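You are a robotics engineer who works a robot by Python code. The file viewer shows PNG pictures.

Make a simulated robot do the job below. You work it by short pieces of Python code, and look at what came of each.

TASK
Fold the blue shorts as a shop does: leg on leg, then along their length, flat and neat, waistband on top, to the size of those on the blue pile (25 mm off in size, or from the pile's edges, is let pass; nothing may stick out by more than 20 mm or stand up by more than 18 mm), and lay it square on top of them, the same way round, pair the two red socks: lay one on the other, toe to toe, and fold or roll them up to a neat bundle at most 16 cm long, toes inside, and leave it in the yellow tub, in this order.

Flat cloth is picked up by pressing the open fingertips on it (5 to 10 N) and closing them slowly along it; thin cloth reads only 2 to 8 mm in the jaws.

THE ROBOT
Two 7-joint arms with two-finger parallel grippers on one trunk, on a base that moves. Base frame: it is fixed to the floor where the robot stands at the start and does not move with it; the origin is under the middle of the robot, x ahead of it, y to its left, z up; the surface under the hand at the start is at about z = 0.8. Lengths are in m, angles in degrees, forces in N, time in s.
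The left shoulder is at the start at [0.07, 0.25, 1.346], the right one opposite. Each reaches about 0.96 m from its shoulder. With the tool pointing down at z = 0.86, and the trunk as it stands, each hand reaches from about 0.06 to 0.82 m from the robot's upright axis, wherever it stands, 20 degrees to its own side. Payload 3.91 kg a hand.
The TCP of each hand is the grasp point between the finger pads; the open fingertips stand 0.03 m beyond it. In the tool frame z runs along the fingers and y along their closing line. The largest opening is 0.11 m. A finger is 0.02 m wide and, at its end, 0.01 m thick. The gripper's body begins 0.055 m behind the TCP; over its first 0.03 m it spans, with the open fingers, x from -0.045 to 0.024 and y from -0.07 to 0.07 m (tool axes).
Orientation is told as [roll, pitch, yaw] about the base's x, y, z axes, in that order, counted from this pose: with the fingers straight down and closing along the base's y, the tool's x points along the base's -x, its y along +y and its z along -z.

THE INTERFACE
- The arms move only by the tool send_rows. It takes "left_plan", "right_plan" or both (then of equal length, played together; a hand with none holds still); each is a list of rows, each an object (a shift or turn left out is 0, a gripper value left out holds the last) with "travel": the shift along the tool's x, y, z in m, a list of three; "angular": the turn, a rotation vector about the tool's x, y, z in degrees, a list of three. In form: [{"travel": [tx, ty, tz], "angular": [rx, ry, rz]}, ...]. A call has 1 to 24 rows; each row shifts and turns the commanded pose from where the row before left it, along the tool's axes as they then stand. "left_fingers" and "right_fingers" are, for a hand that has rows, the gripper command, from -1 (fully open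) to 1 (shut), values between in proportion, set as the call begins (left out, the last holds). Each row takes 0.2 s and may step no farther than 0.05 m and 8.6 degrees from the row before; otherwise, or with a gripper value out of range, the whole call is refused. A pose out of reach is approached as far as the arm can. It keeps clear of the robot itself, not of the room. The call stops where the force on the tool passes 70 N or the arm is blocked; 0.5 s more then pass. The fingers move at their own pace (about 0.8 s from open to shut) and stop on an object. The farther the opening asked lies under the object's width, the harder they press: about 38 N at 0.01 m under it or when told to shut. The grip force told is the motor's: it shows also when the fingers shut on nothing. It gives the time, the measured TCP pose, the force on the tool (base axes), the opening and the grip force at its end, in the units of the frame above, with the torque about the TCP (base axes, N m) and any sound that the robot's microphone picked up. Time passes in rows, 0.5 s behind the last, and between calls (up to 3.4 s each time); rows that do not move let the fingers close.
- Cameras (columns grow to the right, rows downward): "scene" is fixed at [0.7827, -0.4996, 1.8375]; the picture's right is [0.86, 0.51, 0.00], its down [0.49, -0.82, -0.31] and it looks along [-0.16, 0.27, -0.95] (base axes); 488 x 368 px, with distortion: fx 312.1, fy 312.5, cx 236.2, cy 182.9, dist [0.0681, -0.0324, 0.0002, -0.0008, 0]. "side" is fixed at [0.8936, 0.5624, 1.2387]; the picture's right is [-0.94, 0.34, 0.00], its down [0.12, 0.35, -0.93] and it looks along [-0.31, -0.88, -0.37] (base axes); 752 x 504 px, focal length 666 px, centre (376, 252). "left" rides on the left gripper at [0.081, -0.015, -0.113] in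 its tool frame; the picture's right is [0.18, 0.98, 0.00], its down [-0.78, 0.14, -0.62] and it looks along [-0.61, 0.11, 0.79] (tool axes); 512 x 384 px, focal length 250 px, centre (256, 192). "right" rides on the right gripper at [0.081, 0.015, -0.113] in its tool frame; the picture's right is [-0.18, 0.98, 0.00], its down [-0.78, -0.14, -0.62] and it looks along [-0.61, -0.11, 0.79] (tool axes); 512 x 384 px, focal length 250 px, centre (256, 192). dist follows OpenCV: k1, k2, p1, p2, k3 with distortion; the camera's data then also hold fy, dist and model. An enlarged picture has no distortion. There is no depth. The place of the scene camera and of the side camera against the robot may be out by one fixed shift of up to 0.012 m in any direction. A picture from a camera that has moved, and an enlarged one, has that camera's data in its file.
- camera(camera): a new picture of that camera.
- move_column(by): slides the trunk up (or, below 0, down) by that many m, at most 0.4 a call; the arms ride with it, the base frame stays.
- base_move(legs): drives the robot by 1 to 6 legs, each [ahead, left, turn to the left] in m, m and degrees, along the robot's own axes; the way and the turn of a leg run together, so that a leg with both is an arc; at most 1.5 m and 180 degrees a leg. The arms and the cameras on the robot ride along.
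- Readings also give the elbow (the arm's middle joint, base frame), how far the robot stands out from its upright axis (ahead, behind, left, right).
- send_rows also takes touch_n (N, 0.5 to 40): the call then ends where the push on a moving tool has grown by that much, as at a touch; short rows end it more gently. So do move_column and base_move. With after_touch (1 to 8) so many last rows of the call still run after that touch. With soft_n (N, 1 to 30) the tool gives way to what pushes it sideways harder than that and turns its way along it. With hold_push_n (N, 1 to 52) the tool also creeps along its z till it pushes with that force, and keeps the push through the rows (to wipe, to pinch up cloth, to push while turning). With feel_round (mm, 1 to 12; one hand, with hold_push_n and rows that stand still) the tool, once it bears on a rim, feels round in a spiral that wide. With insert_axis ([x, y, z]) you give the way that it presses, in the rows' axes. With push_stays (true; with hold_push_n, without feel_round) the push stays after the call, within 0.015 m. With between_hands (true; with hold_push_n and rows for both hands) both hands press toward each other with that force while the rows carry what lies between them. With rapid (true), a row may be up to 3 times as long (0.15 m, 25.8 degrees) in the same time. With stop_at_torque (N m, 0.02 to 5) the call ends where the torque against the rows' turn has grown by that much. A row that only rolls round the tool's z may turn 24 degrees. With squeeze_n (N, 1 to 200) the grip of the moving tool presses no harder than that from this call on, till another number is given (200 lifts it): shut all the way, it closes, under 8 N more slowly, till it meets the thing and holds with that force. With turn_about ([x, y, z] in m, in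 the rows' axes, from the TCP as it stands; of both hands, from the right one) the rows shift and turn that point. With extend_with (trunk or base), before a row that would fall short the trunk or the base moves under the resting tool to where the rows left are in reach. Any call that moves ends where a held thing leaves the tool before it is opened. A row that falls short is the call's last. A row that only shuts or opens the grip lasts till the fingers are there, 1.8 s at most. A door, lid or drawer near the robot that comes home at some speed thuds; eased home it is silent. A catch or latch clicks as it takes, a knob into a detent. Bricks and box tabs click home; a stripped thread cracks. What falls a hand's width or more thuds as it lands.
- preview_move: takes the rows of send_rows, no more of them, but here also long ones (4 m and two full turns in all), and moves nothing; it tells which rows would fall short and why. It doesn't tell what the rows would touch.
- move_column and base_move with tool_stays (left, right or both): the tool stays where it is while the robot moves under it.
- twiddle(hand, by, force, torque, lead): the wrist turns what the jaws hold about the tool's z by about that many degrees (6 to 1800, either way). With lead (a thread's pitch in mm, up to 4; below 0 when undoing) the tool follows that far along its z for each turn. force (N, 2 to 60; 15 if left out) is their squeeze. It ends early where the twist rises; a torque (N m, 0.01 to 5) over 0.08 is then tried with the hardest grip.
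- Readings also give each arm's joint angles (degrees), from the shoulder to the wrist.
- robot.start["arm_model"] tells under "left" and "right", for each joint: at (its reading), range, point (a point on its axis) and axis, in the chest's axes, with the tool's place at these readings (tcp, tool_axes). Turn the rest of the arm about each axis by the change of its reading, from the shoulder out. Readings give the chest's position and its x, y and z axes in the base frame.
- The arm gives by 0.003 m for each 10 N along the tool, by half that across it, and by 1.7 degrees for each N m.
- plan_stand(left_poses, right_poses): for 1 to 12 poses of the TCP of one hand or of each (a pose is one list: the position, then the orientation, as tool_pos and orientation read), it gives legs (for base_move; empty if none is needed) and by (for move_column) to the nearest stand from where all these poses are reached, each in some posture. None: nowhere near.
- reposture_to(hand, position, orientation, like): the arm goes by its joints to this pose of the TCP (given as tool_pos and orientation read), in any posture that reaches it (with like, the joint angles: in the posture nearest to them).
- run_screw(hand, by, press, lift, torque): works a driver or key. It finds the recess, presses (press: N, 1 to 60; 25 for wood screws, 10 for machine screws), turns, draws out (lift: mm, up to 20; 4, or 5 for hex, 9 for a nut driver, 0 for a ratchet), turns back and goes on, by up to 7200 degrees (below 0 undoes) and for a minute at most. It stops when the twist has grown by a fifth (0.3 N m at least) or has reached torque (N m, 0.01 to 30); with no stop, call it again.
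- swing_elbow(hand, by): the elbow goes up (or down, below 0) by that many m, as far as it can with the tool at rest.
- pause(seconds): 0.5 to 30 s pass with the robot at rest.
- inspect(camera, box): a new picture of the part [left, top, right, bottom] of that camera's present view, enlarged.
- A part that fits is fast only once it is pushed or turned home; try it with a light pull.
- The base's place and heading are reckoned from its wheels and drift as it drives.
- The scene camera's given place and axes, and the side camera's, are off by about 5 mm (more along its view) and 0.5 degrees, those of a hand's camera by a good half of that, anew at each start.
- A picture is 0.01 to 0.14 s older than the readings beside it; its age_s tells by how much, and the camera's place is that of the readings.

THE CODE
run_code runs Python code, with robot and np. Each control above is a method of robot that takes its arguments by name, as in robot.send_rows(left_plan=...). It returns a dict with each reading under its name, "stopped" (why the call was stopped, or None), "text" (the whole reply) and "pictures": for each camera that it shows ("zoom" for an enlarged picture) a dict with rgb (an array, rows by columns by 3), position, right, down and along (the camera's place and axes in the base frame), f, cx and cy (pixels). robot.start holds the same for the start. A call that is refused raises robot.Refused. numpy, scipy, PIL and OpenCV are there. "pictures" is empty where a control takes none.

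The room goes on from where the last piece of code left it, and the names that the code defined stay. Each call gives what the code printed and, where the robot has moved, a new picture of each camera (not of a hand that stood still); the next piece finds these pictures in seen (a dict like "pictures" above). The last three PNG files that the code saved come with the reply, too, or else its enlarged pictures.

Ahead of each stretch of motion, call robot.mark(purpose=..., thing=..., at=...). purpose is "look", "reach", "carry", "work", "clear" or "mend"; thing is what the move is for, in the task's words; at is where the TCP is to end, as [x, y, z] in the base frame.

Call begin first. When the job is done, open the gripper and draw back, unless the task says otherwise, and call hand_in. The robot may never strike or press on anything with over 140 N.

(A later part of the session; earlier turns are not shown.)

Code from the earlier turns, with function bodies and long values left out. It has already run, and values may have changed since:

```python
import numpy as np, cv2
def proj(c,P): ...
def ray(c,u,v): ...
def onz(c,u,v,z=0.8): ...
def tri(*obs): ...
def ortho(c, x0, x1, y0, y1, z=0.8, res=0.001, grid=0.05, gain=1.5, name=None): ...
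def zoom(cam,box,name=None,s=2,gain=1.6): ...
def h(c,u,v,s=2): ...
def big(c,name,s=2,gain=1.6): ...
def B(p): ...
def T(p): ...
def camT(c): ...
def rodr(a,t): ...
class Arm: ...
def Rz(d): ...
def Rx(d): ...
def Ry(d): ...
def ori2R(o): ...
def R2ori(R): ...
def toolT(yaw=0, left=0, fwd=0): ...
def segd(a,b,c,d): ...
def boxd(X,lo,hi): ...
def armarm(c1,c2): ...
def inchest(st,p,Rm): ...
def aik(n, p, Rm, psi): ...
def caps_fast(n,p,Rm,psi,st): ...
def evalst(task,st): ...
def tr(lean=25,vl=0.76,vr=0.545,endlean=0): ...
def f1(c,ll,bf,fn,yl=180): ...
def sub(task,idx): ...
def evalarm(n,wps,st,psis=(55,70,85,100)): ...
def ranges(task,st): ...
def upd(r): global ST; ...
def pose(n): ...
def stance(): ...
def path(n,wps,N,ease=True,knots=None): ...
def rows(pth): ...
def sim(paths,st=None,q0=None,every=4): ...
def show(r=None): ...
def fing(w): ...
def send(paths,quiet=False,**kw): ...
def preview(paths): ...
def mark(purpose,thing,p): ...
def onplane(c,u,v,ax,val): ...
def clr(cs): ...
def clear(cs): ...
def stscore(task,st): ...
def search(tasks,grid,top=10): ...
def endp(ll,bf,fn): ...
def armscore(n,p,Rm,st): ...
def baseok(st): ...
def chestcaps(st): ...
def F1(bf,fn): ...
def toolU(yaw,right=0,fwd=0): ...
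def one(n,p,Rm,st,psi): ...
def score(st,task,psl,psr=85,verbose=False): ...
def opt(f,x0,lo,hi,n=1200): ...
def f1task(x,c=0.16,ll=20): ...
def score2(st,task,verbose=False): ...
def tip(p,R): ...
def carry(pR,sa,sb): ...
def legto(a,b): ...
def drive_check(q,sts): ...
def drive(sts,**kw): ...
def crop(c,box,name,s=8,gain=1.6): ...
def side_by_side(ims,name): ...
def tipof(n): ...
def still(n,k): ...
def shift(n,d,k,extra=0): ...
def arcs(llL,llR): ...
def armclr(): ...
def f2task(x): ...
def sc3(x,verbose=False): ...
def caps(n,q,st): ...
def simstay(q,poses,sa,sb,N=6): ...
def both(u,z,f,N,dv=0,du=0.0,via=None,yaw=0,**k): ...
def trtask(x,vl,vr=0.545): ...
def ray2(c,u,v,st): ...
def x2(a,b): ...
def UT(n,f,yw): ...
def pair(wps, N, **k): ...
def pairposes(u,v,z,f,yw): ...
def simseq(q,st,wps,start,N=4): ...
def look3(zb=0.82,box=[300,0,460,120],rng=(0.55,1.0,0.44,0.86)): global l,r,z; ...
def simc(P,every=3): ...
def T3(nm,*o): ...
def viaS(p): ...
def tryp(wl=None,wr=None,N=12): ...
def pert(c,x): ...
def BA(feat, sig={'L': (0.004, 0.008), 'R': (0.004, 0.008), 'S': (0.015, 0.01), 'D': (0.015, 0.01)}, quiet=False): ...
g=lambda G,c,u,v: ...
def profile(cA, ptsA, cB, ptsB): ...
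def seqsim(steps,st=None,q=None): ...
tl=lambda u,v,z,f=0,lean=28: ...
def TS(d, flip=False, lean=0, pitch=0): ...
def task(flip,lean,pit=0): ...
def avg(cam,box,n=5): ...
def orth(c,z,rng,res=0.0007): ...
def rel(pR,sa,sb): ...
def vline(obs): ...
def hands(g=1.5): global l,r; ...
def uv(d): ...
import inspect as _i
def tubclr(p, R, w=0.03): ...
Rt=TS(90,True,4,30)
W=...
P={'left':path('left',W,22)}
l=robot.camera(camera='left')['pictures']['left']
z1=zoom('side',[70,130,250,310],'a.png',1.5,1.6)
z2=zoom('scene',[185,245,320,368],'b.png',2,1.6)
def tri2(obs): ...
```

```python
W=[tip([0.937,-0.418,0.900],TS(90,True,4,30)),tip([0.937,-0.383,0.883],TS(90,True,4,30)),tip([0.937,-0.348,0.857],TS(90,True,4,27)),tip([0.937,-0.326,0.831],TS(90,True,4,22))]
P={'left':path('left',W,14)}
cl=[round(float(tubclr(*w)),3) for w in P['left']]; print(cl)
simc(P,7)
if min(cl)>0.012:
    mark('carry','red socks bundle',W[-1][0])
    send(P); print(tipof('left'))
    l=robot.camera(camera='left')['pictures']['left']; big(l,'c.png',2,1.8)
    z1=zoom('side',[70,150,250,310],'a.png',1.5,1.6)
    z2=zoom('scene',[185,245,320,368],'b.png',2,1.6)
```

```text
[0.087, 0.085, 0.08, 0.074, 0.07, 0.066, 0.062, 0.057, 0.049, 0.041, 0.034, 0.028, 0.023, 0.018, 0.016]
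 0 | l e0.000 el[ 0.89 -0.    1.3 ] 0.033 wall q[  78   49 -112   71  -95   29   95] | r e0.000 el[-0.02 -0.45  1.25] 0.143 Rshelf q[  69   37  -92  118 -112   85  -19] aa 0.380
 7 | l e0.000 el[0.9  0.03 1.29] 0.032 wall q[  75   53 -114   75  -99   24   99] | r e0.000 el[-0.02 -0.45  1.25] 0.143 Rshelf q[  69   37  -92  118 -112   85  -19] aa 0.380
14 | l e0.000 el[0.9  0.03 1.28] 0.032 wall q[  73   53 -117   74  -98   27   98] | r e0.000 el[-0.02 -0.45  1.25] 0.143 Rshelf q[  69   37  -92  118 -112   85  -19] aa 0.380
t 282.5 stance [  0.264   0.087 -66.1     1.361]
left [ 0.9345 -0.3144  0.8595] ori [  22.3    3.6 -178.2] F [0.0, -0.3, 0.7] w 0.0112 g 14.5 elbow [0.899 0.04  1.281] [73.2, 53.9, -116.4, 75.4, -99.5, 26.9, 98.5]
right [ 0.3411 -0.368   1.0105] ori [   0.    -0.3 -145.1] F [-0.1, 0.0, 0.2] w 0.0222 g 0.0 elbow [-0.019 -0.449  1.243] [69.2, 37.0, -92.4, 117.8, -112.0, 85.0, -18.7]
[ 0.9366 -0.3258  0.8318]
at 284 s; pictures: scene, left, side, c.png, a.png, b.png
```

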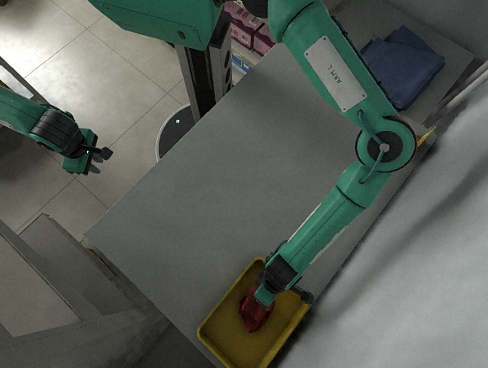

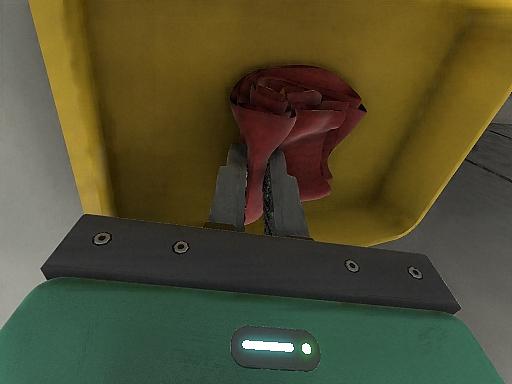

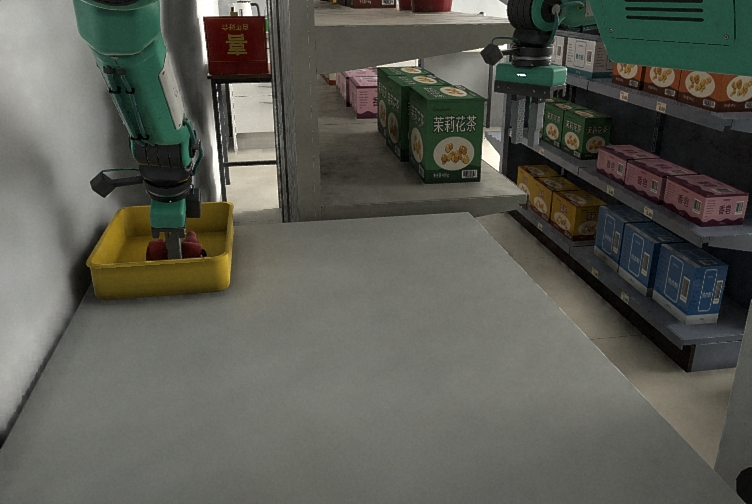

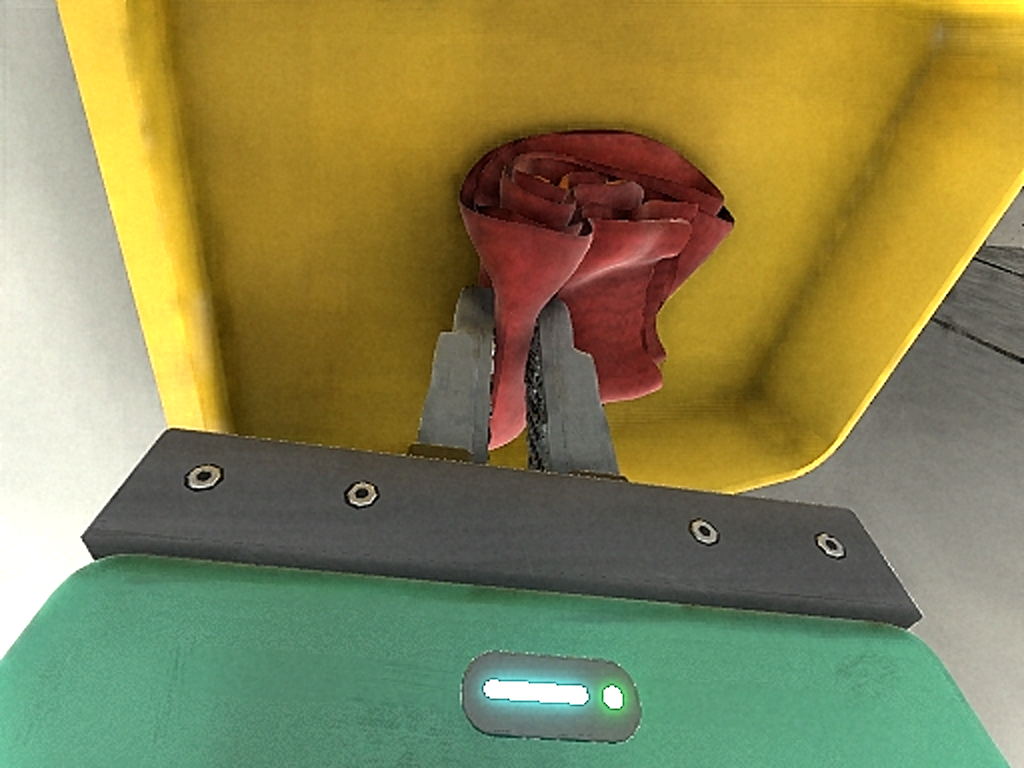

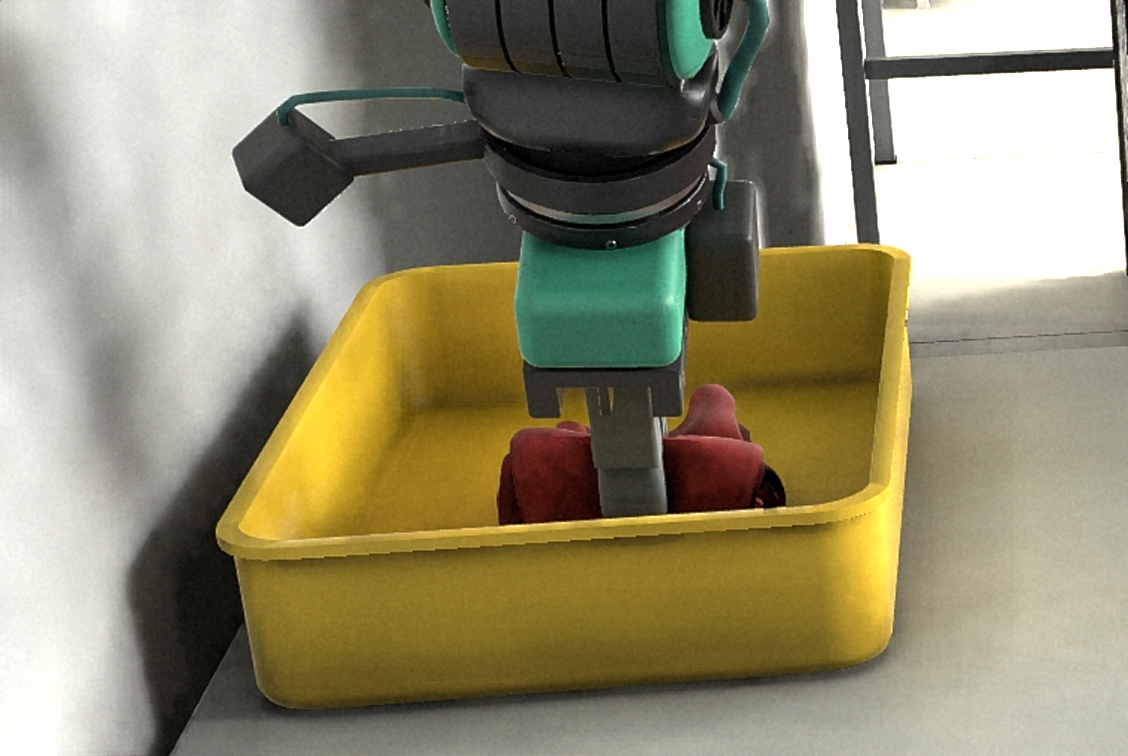

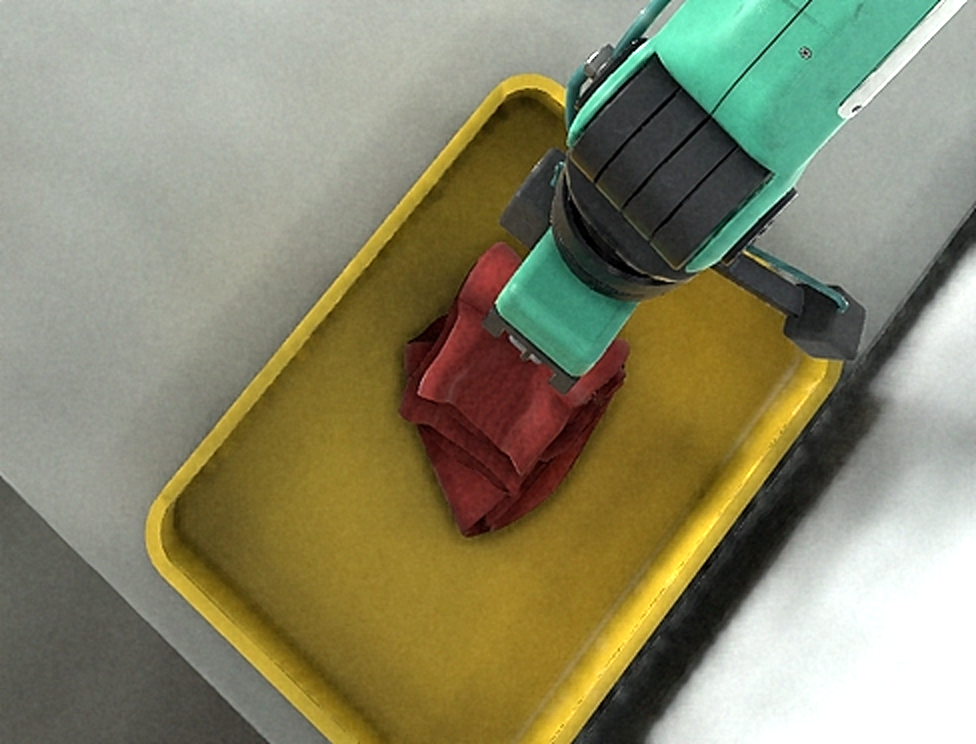

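```python
W=[tip([0.936,-0.318,0.855],TS(90,True,4,22)),tip([0.934,-0.305,0.895],TS(90,True,4,20))]
pp=path('left',W,7); P={'left':[pp[0]]*2+pp}
mark('clear','red socks bundle',W[-1][0])
send(P,left_fingers=fing(0.036)); print(tipof('left'))
l=robot.camera(camera='left')['pictures']['left']; big(l,'c.png',2,1.8)
z1=zoom('side',[100,190,240,290],'a.png',1.5,1.8)
z2=zoom('scene',[205,265,305,355],'b.png',2,1.8)
```

```text
t 291.3 stance [  0.264   0.087 -66.1     1.361]
left [ 0.9321 -0.294   0.9224] ori [  20.2    3.9 -178.8] F [0.0, 0.1, 0.1] w 0.0363 g 0.1 elbow [0.911 0.076 1.318] [80.8, 60.5, -117.2, 85.5, -101.6, 34.9, 100.1]
right [ 0.3412 -0.368   1.0102] ori [  -0.1   -0.3 -145.1] F [-0.2, 0.1, 0.3] w 0.0222 g 0.1 elbow [-0.019 -0.449  1.243] [69.3, 37.0, -92.4, 117.8, -111.9, 85.0, -18.7]
[ 0.9343 -0.3043  0.8943]
at 291 s; pictures: scene, left, side, c.png, a.png, b.png
```

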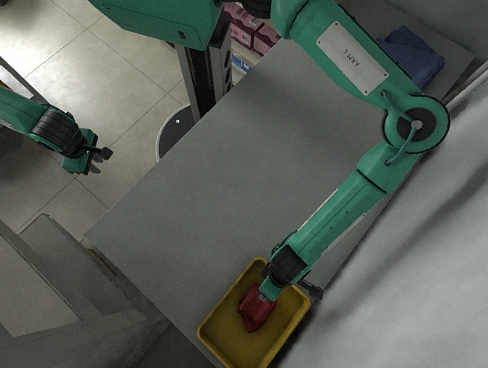

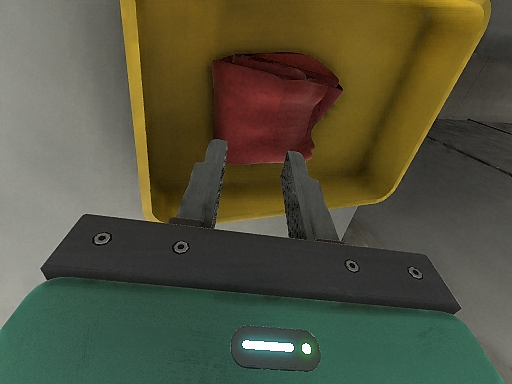

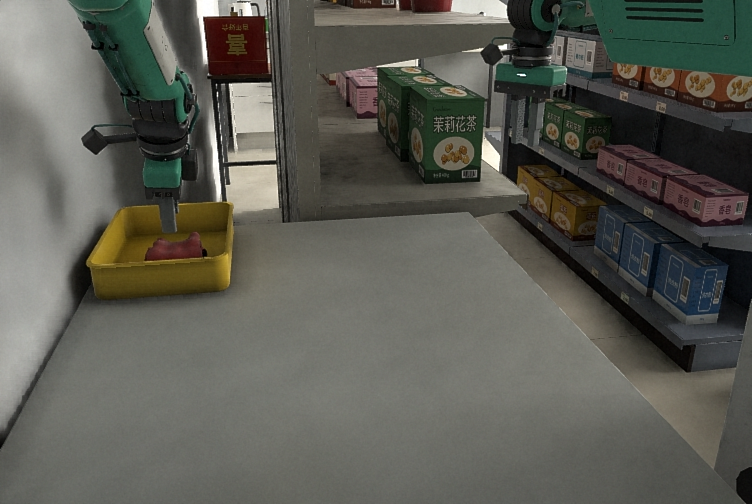

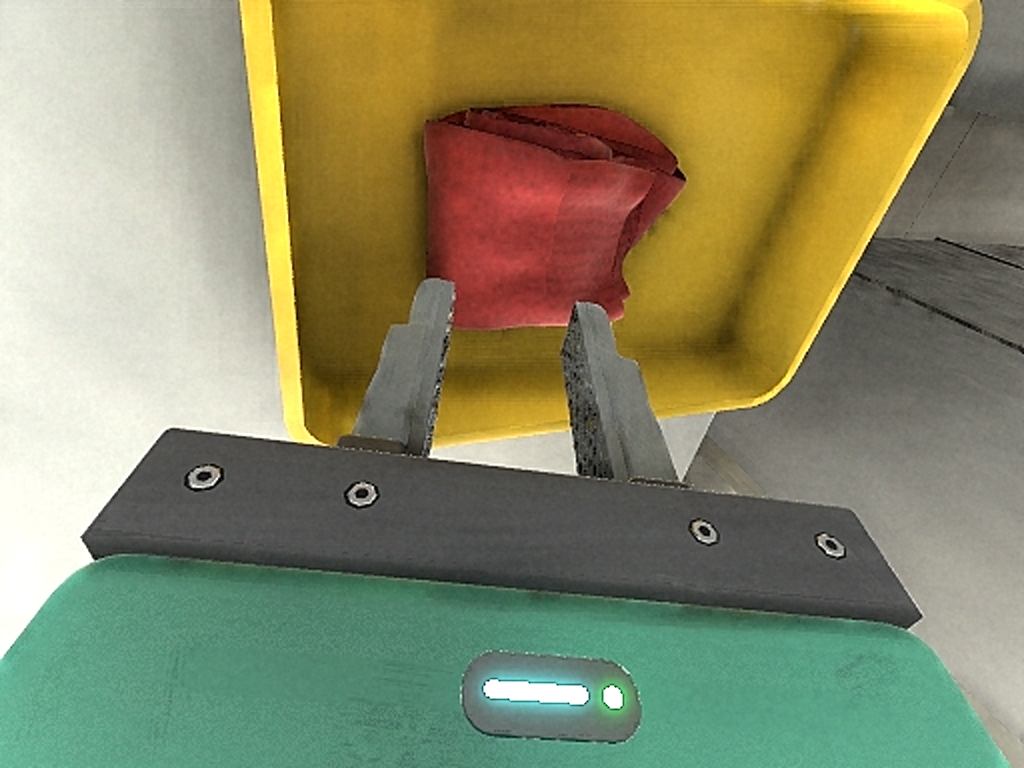

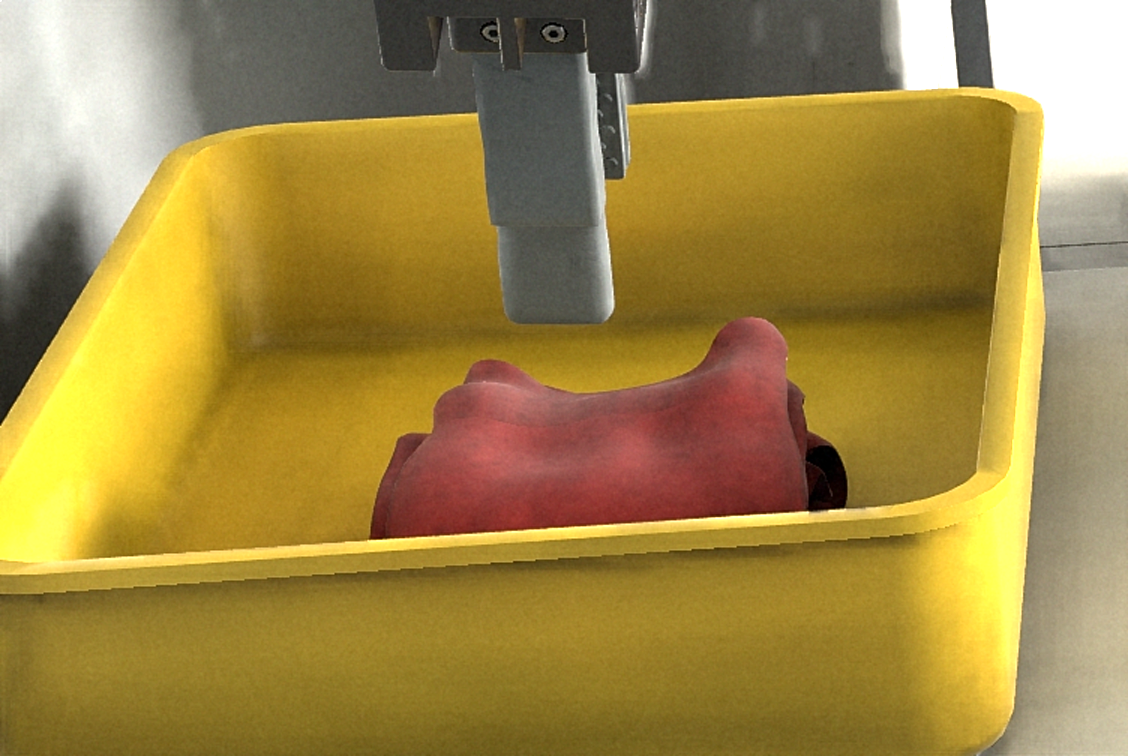

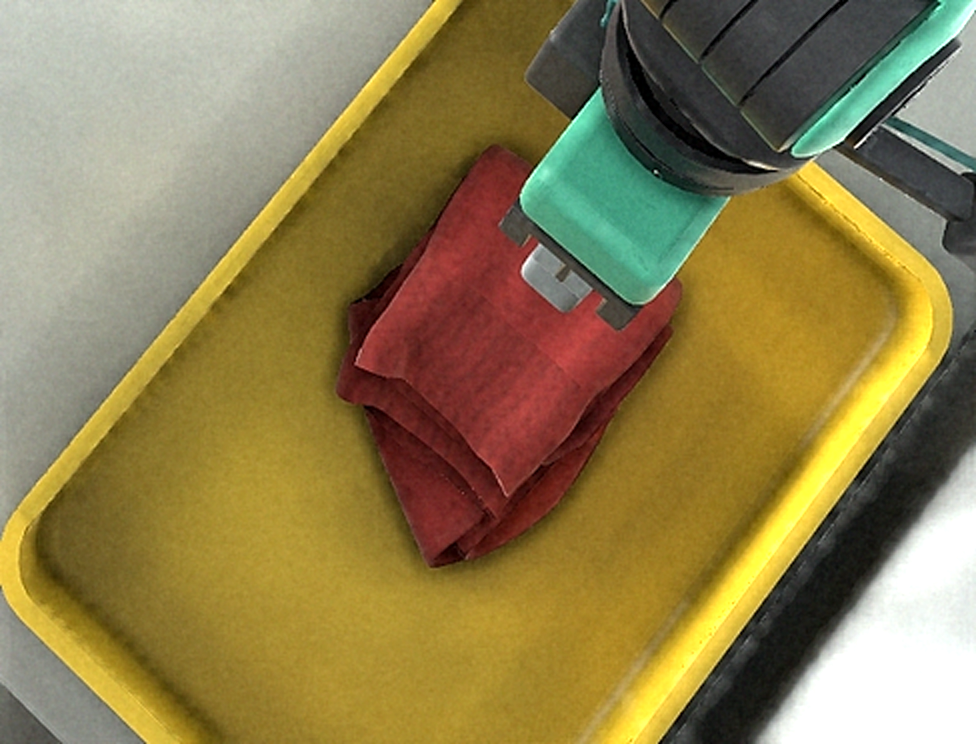

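```python
a=tri2([(l,427/2,122/2),(z2,681/2,285/2)]); print('spine +u',a)
b=tri2([(l,685/2,178/2),(z2,432/2,567/2)]); print('heel',b)
c=tri2([(l,652/2,173/2),(z2,507/2,495/2)]); print('cuff +u',c)
d=tri2([(l,622/2,318/2),(z2,358/2,362/2)]); print('cuff -u',d)
e=tri2([(z1,750/1.5,320/1.5),(z2,368/2,358/2)]); print('cuff -u crest',e)
cz=camT(z2)
pts={k:onz(cz,u/2,v/2,z) for k,(u,v,z) in dict(sp1=(495,146,0.83),sp2=(681,285,0.83),heel=(432,567,0.812),side=(672,328,0.815),hl=(351,303,0.815),lc=(338,393,0.83),bel=(560,505,0.81)).items()}
for k,v in pts.items(): print(k,v)
X=np.array(list(pts.values()))[:,:2]; D=np.linalg.norm(X[:,None]-X[None],axis=-1); print('max diag',D.max(),'extent',np.ptp(X,axis=0), cv2.minAreaRect(X.astype(np.float32)))
ortho(cz,0.84,1.06,-0.50,-0.24,0.82,0.0003,0.02,1.8,'a.png')
z3=zoom('left',[190,30,370,180],'b.png',2,2.0)
```

```text
spine +u (array([ 0.9747, -0.2988,  0.7939]), [0.0041, 0.0041])
heel (array([ 0.9656, -0.4323,  0.8041]), [0.0021, 0.0021])
cuff +u (array([ 0.9691, -0.3963,  0.8231]), [0.0018, 0.0018])
cuff -u (array([ 0.9008, -0.396 ,  0.8365]), [0.0021, 0.0021])
cuff -u crest (array([ 0.9049, -0.3934,  0.8521]), [0.0014, 0.0014])
sp1 [ 0.8933 -0.31    0.83  ]
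sp2 [ 0.9736 -0.3034  0.83  ]
heel [ 0.9668 -0.4324  0.812 ]
side [ 0.9819 -0.3161  0.815 ]
hl [ 0.8887 -0.3847  0.815 ]
lc [ 0.904  -0.4099  0.83  ]
bel [ 0.9886 -0.3878  0.81  ]
max diag 0.14277389804912333 extent [0.0999 0.129 ] ((0.9373927712440491, -0.3706167936325073), (0.0992899090051651, 0.1280430257320404), 4.68956995010376)
at 291 s; pictures: a.png, b.png
```

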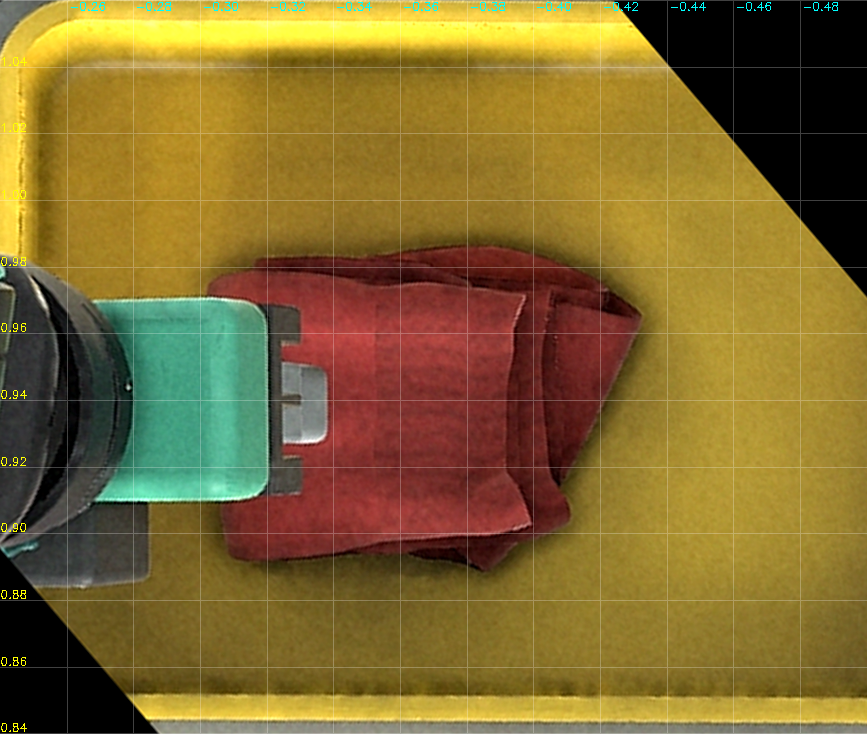

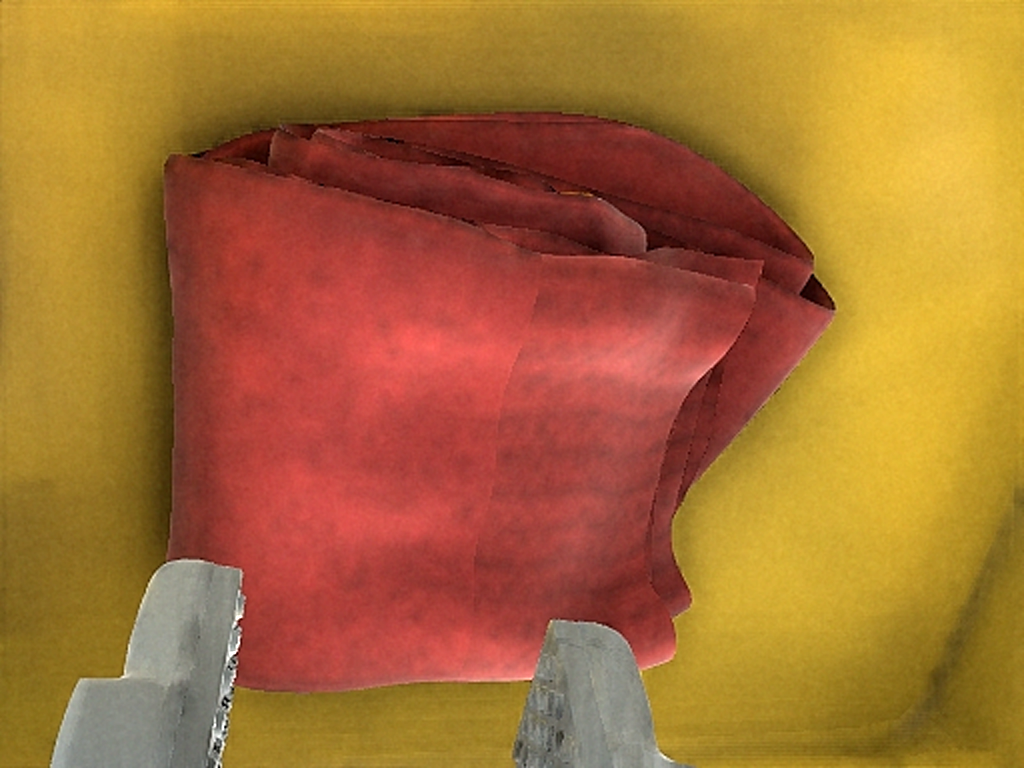

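```python
W=[tip([0.915,-0.30,0.95],TS(88,True,4,20)),tip([0.74,-0.30,1.01],TS(70,True,2,18))]
pp=path('left',W,11); P={'left':pp,'right':still('right',11)}
simc({'left':pp},3); print([round(float(tubclr(p,R,0.11)),3) for p,R in pp])
```

```text
0 | l e0.000 el[0.91 0.07 1.32] 0.035 wall q[  80   60 -117   85 -101   35  100] | r e0.000 el[-0.02 -0.45  1.25] 0.144 Rshelf q[  69   37  -92  118 -112   85  -19] aa 0.380
 3 | l e0.000 el[0.92 0.1  1.34] 0.050 wall q[  86   64 -117   93 -102   41  101] | r e0.000 el[-0.02 -0.45  1.25] 0.144 Rshelf q[  69   37  -92  118 -112   85  -19] aa 0.380
 6 | l e0.000 el[0.92 0.1  1.35] 0.075 wall q[  90   65 -116  101 -101   46   98] | r e0.000 el[-0.02 -0.45  1.25] 0.144 Rshelf q[  69   37  -92  118 -112   85  -19] aa 0.377
 9 | l e0.000 el[0.92 0.09 1.36] 0.076 wall q[  92   62 -116  110 -104   50  102] | r e0.000 el[-0.02 -0.45  1.25] 0.144 Rshelf q[  69   37  -92  118 -112   85  -19] aa 0.291
11 | l e0.000 el[0.92 0.07 1.36] 0.078 wall q[  92   60 -116  114 -106   51  105] | r e0.000 el[-0.02 -0.45  1.25] 0.144 Rshelf q[  69   37  -92  118 -112   85  -19] aa 0.252
[0.005, 0.014, 0.036, 0.059, 0.073, 0.086, 0.098, 0.108, 0.117, 0.129, 0.141, 0.147]
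at 291 s; pictures: none, as the robot has not moved
```

```python
mark('clear','red socks bundle',W[-1][0])
send({'left':pp[:5]},quiet=True)
p2=path('left',[pp[6],pp[-1]],7)
send({'left':p2,'right':still('right',7)},left_fingers=-1,right_fingers=-1); armclr()
z2=zoom('scene',[185,245,320,368],'a.png',2,1.7)
z4=zoom('scene',[335,15,455,120],'b.png',2,1.9)
z1=zoom('side',[70,180,250,310],'c.png',1.5,1.7)
```

```text
t 295.2 stance [  0.263   0.087 -66.1     1.362]
left [ 0.742  -0.2918  1.0389] ori [ 18.    1.9 160.9] F [0.1, 0.0, 0.3] w 0.11 g 0.2 elbow [0.913 0.072 1.364] [92.7, 60.4, -116.1, 114.2, -106.2, 50.7, 105.6]
right [ 0.3403 -0.3693  1.0094] ori [   0.2    0.1 -145.1] F [-0.4, -0.1, 0.4] w 0.11 g 0.2 elbow [-0.021 -0.448  1.243] [69.0, 37.3, -92.4, 117.8, -112.3, 84.5, -18.9]
left (np.float64(0.07891670939882851), 'wall')
right (np.float64(0.1441718214895451), 'Rshelf')
at 295 s; pictures: scene, right, left, side, a.png, b.png, c.png
```

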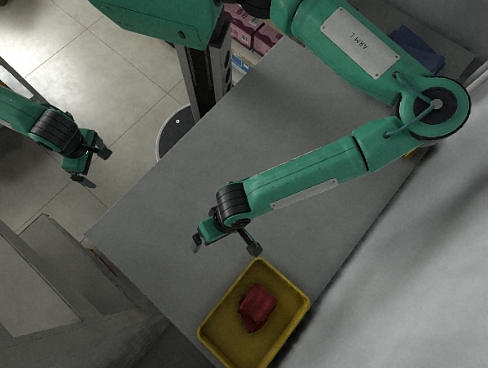

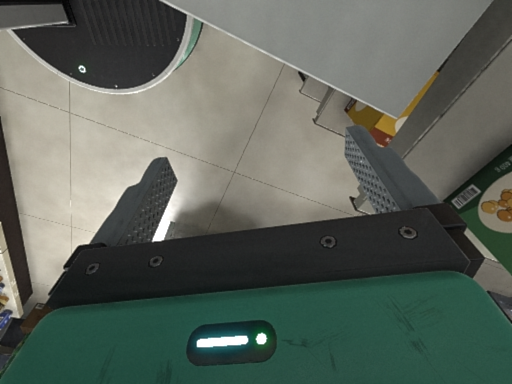

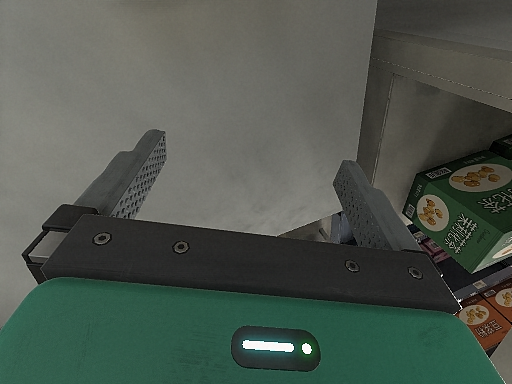

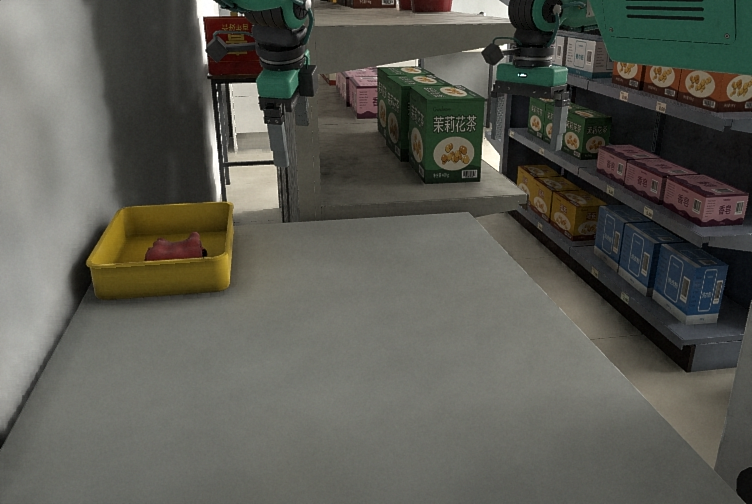

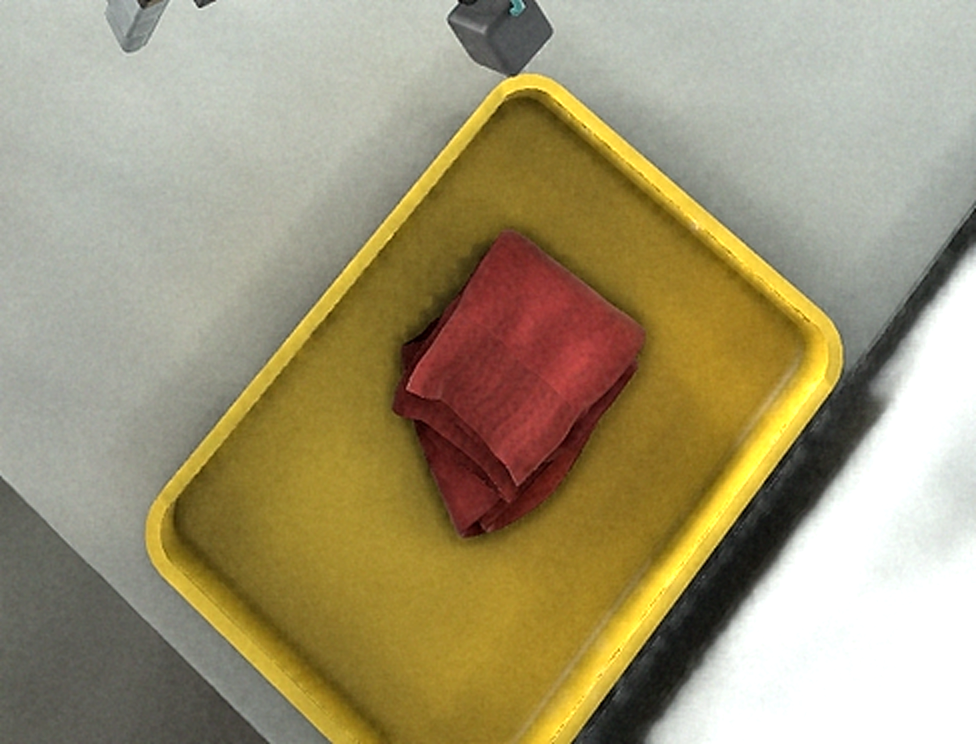

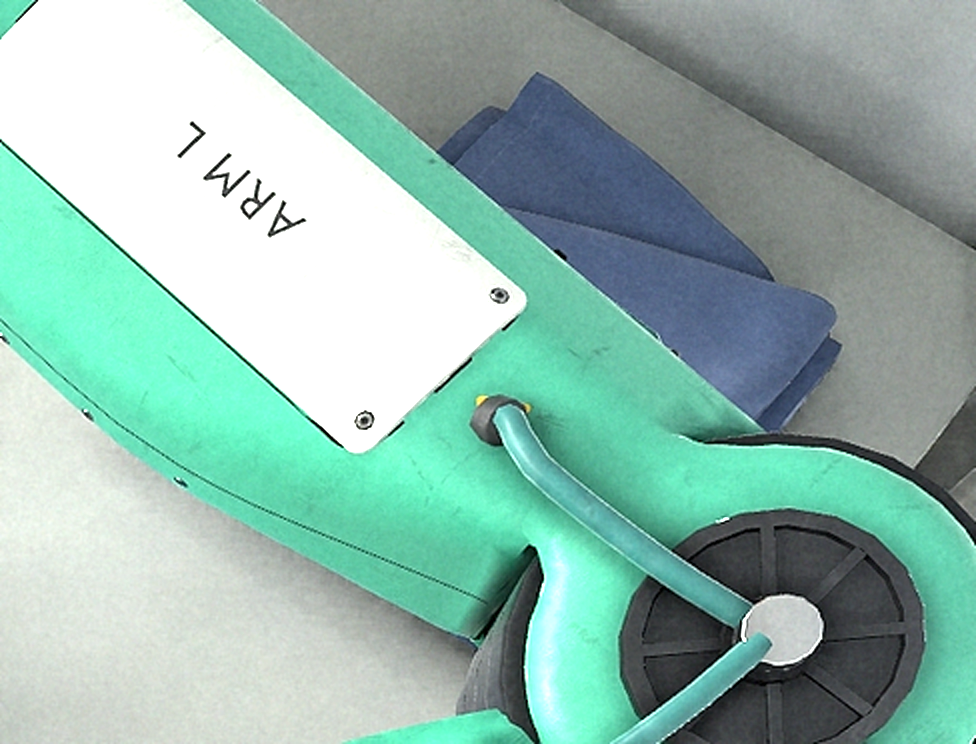

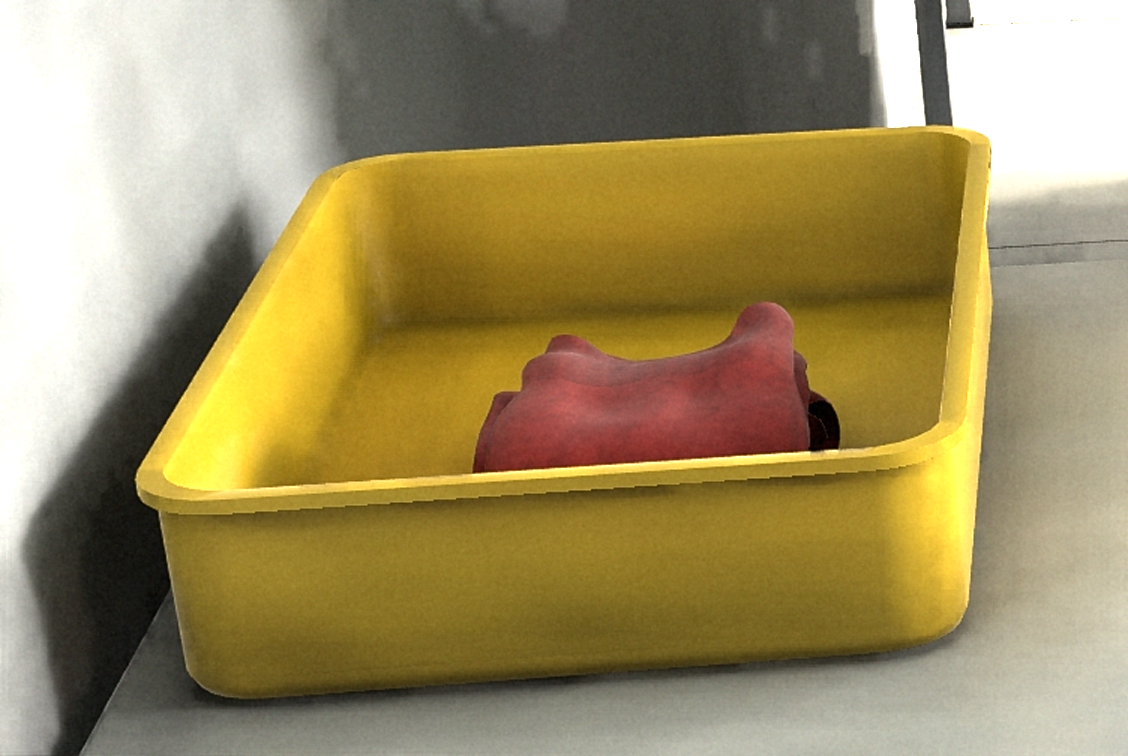

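Request:
hand_in()

```text
Handed in.
```

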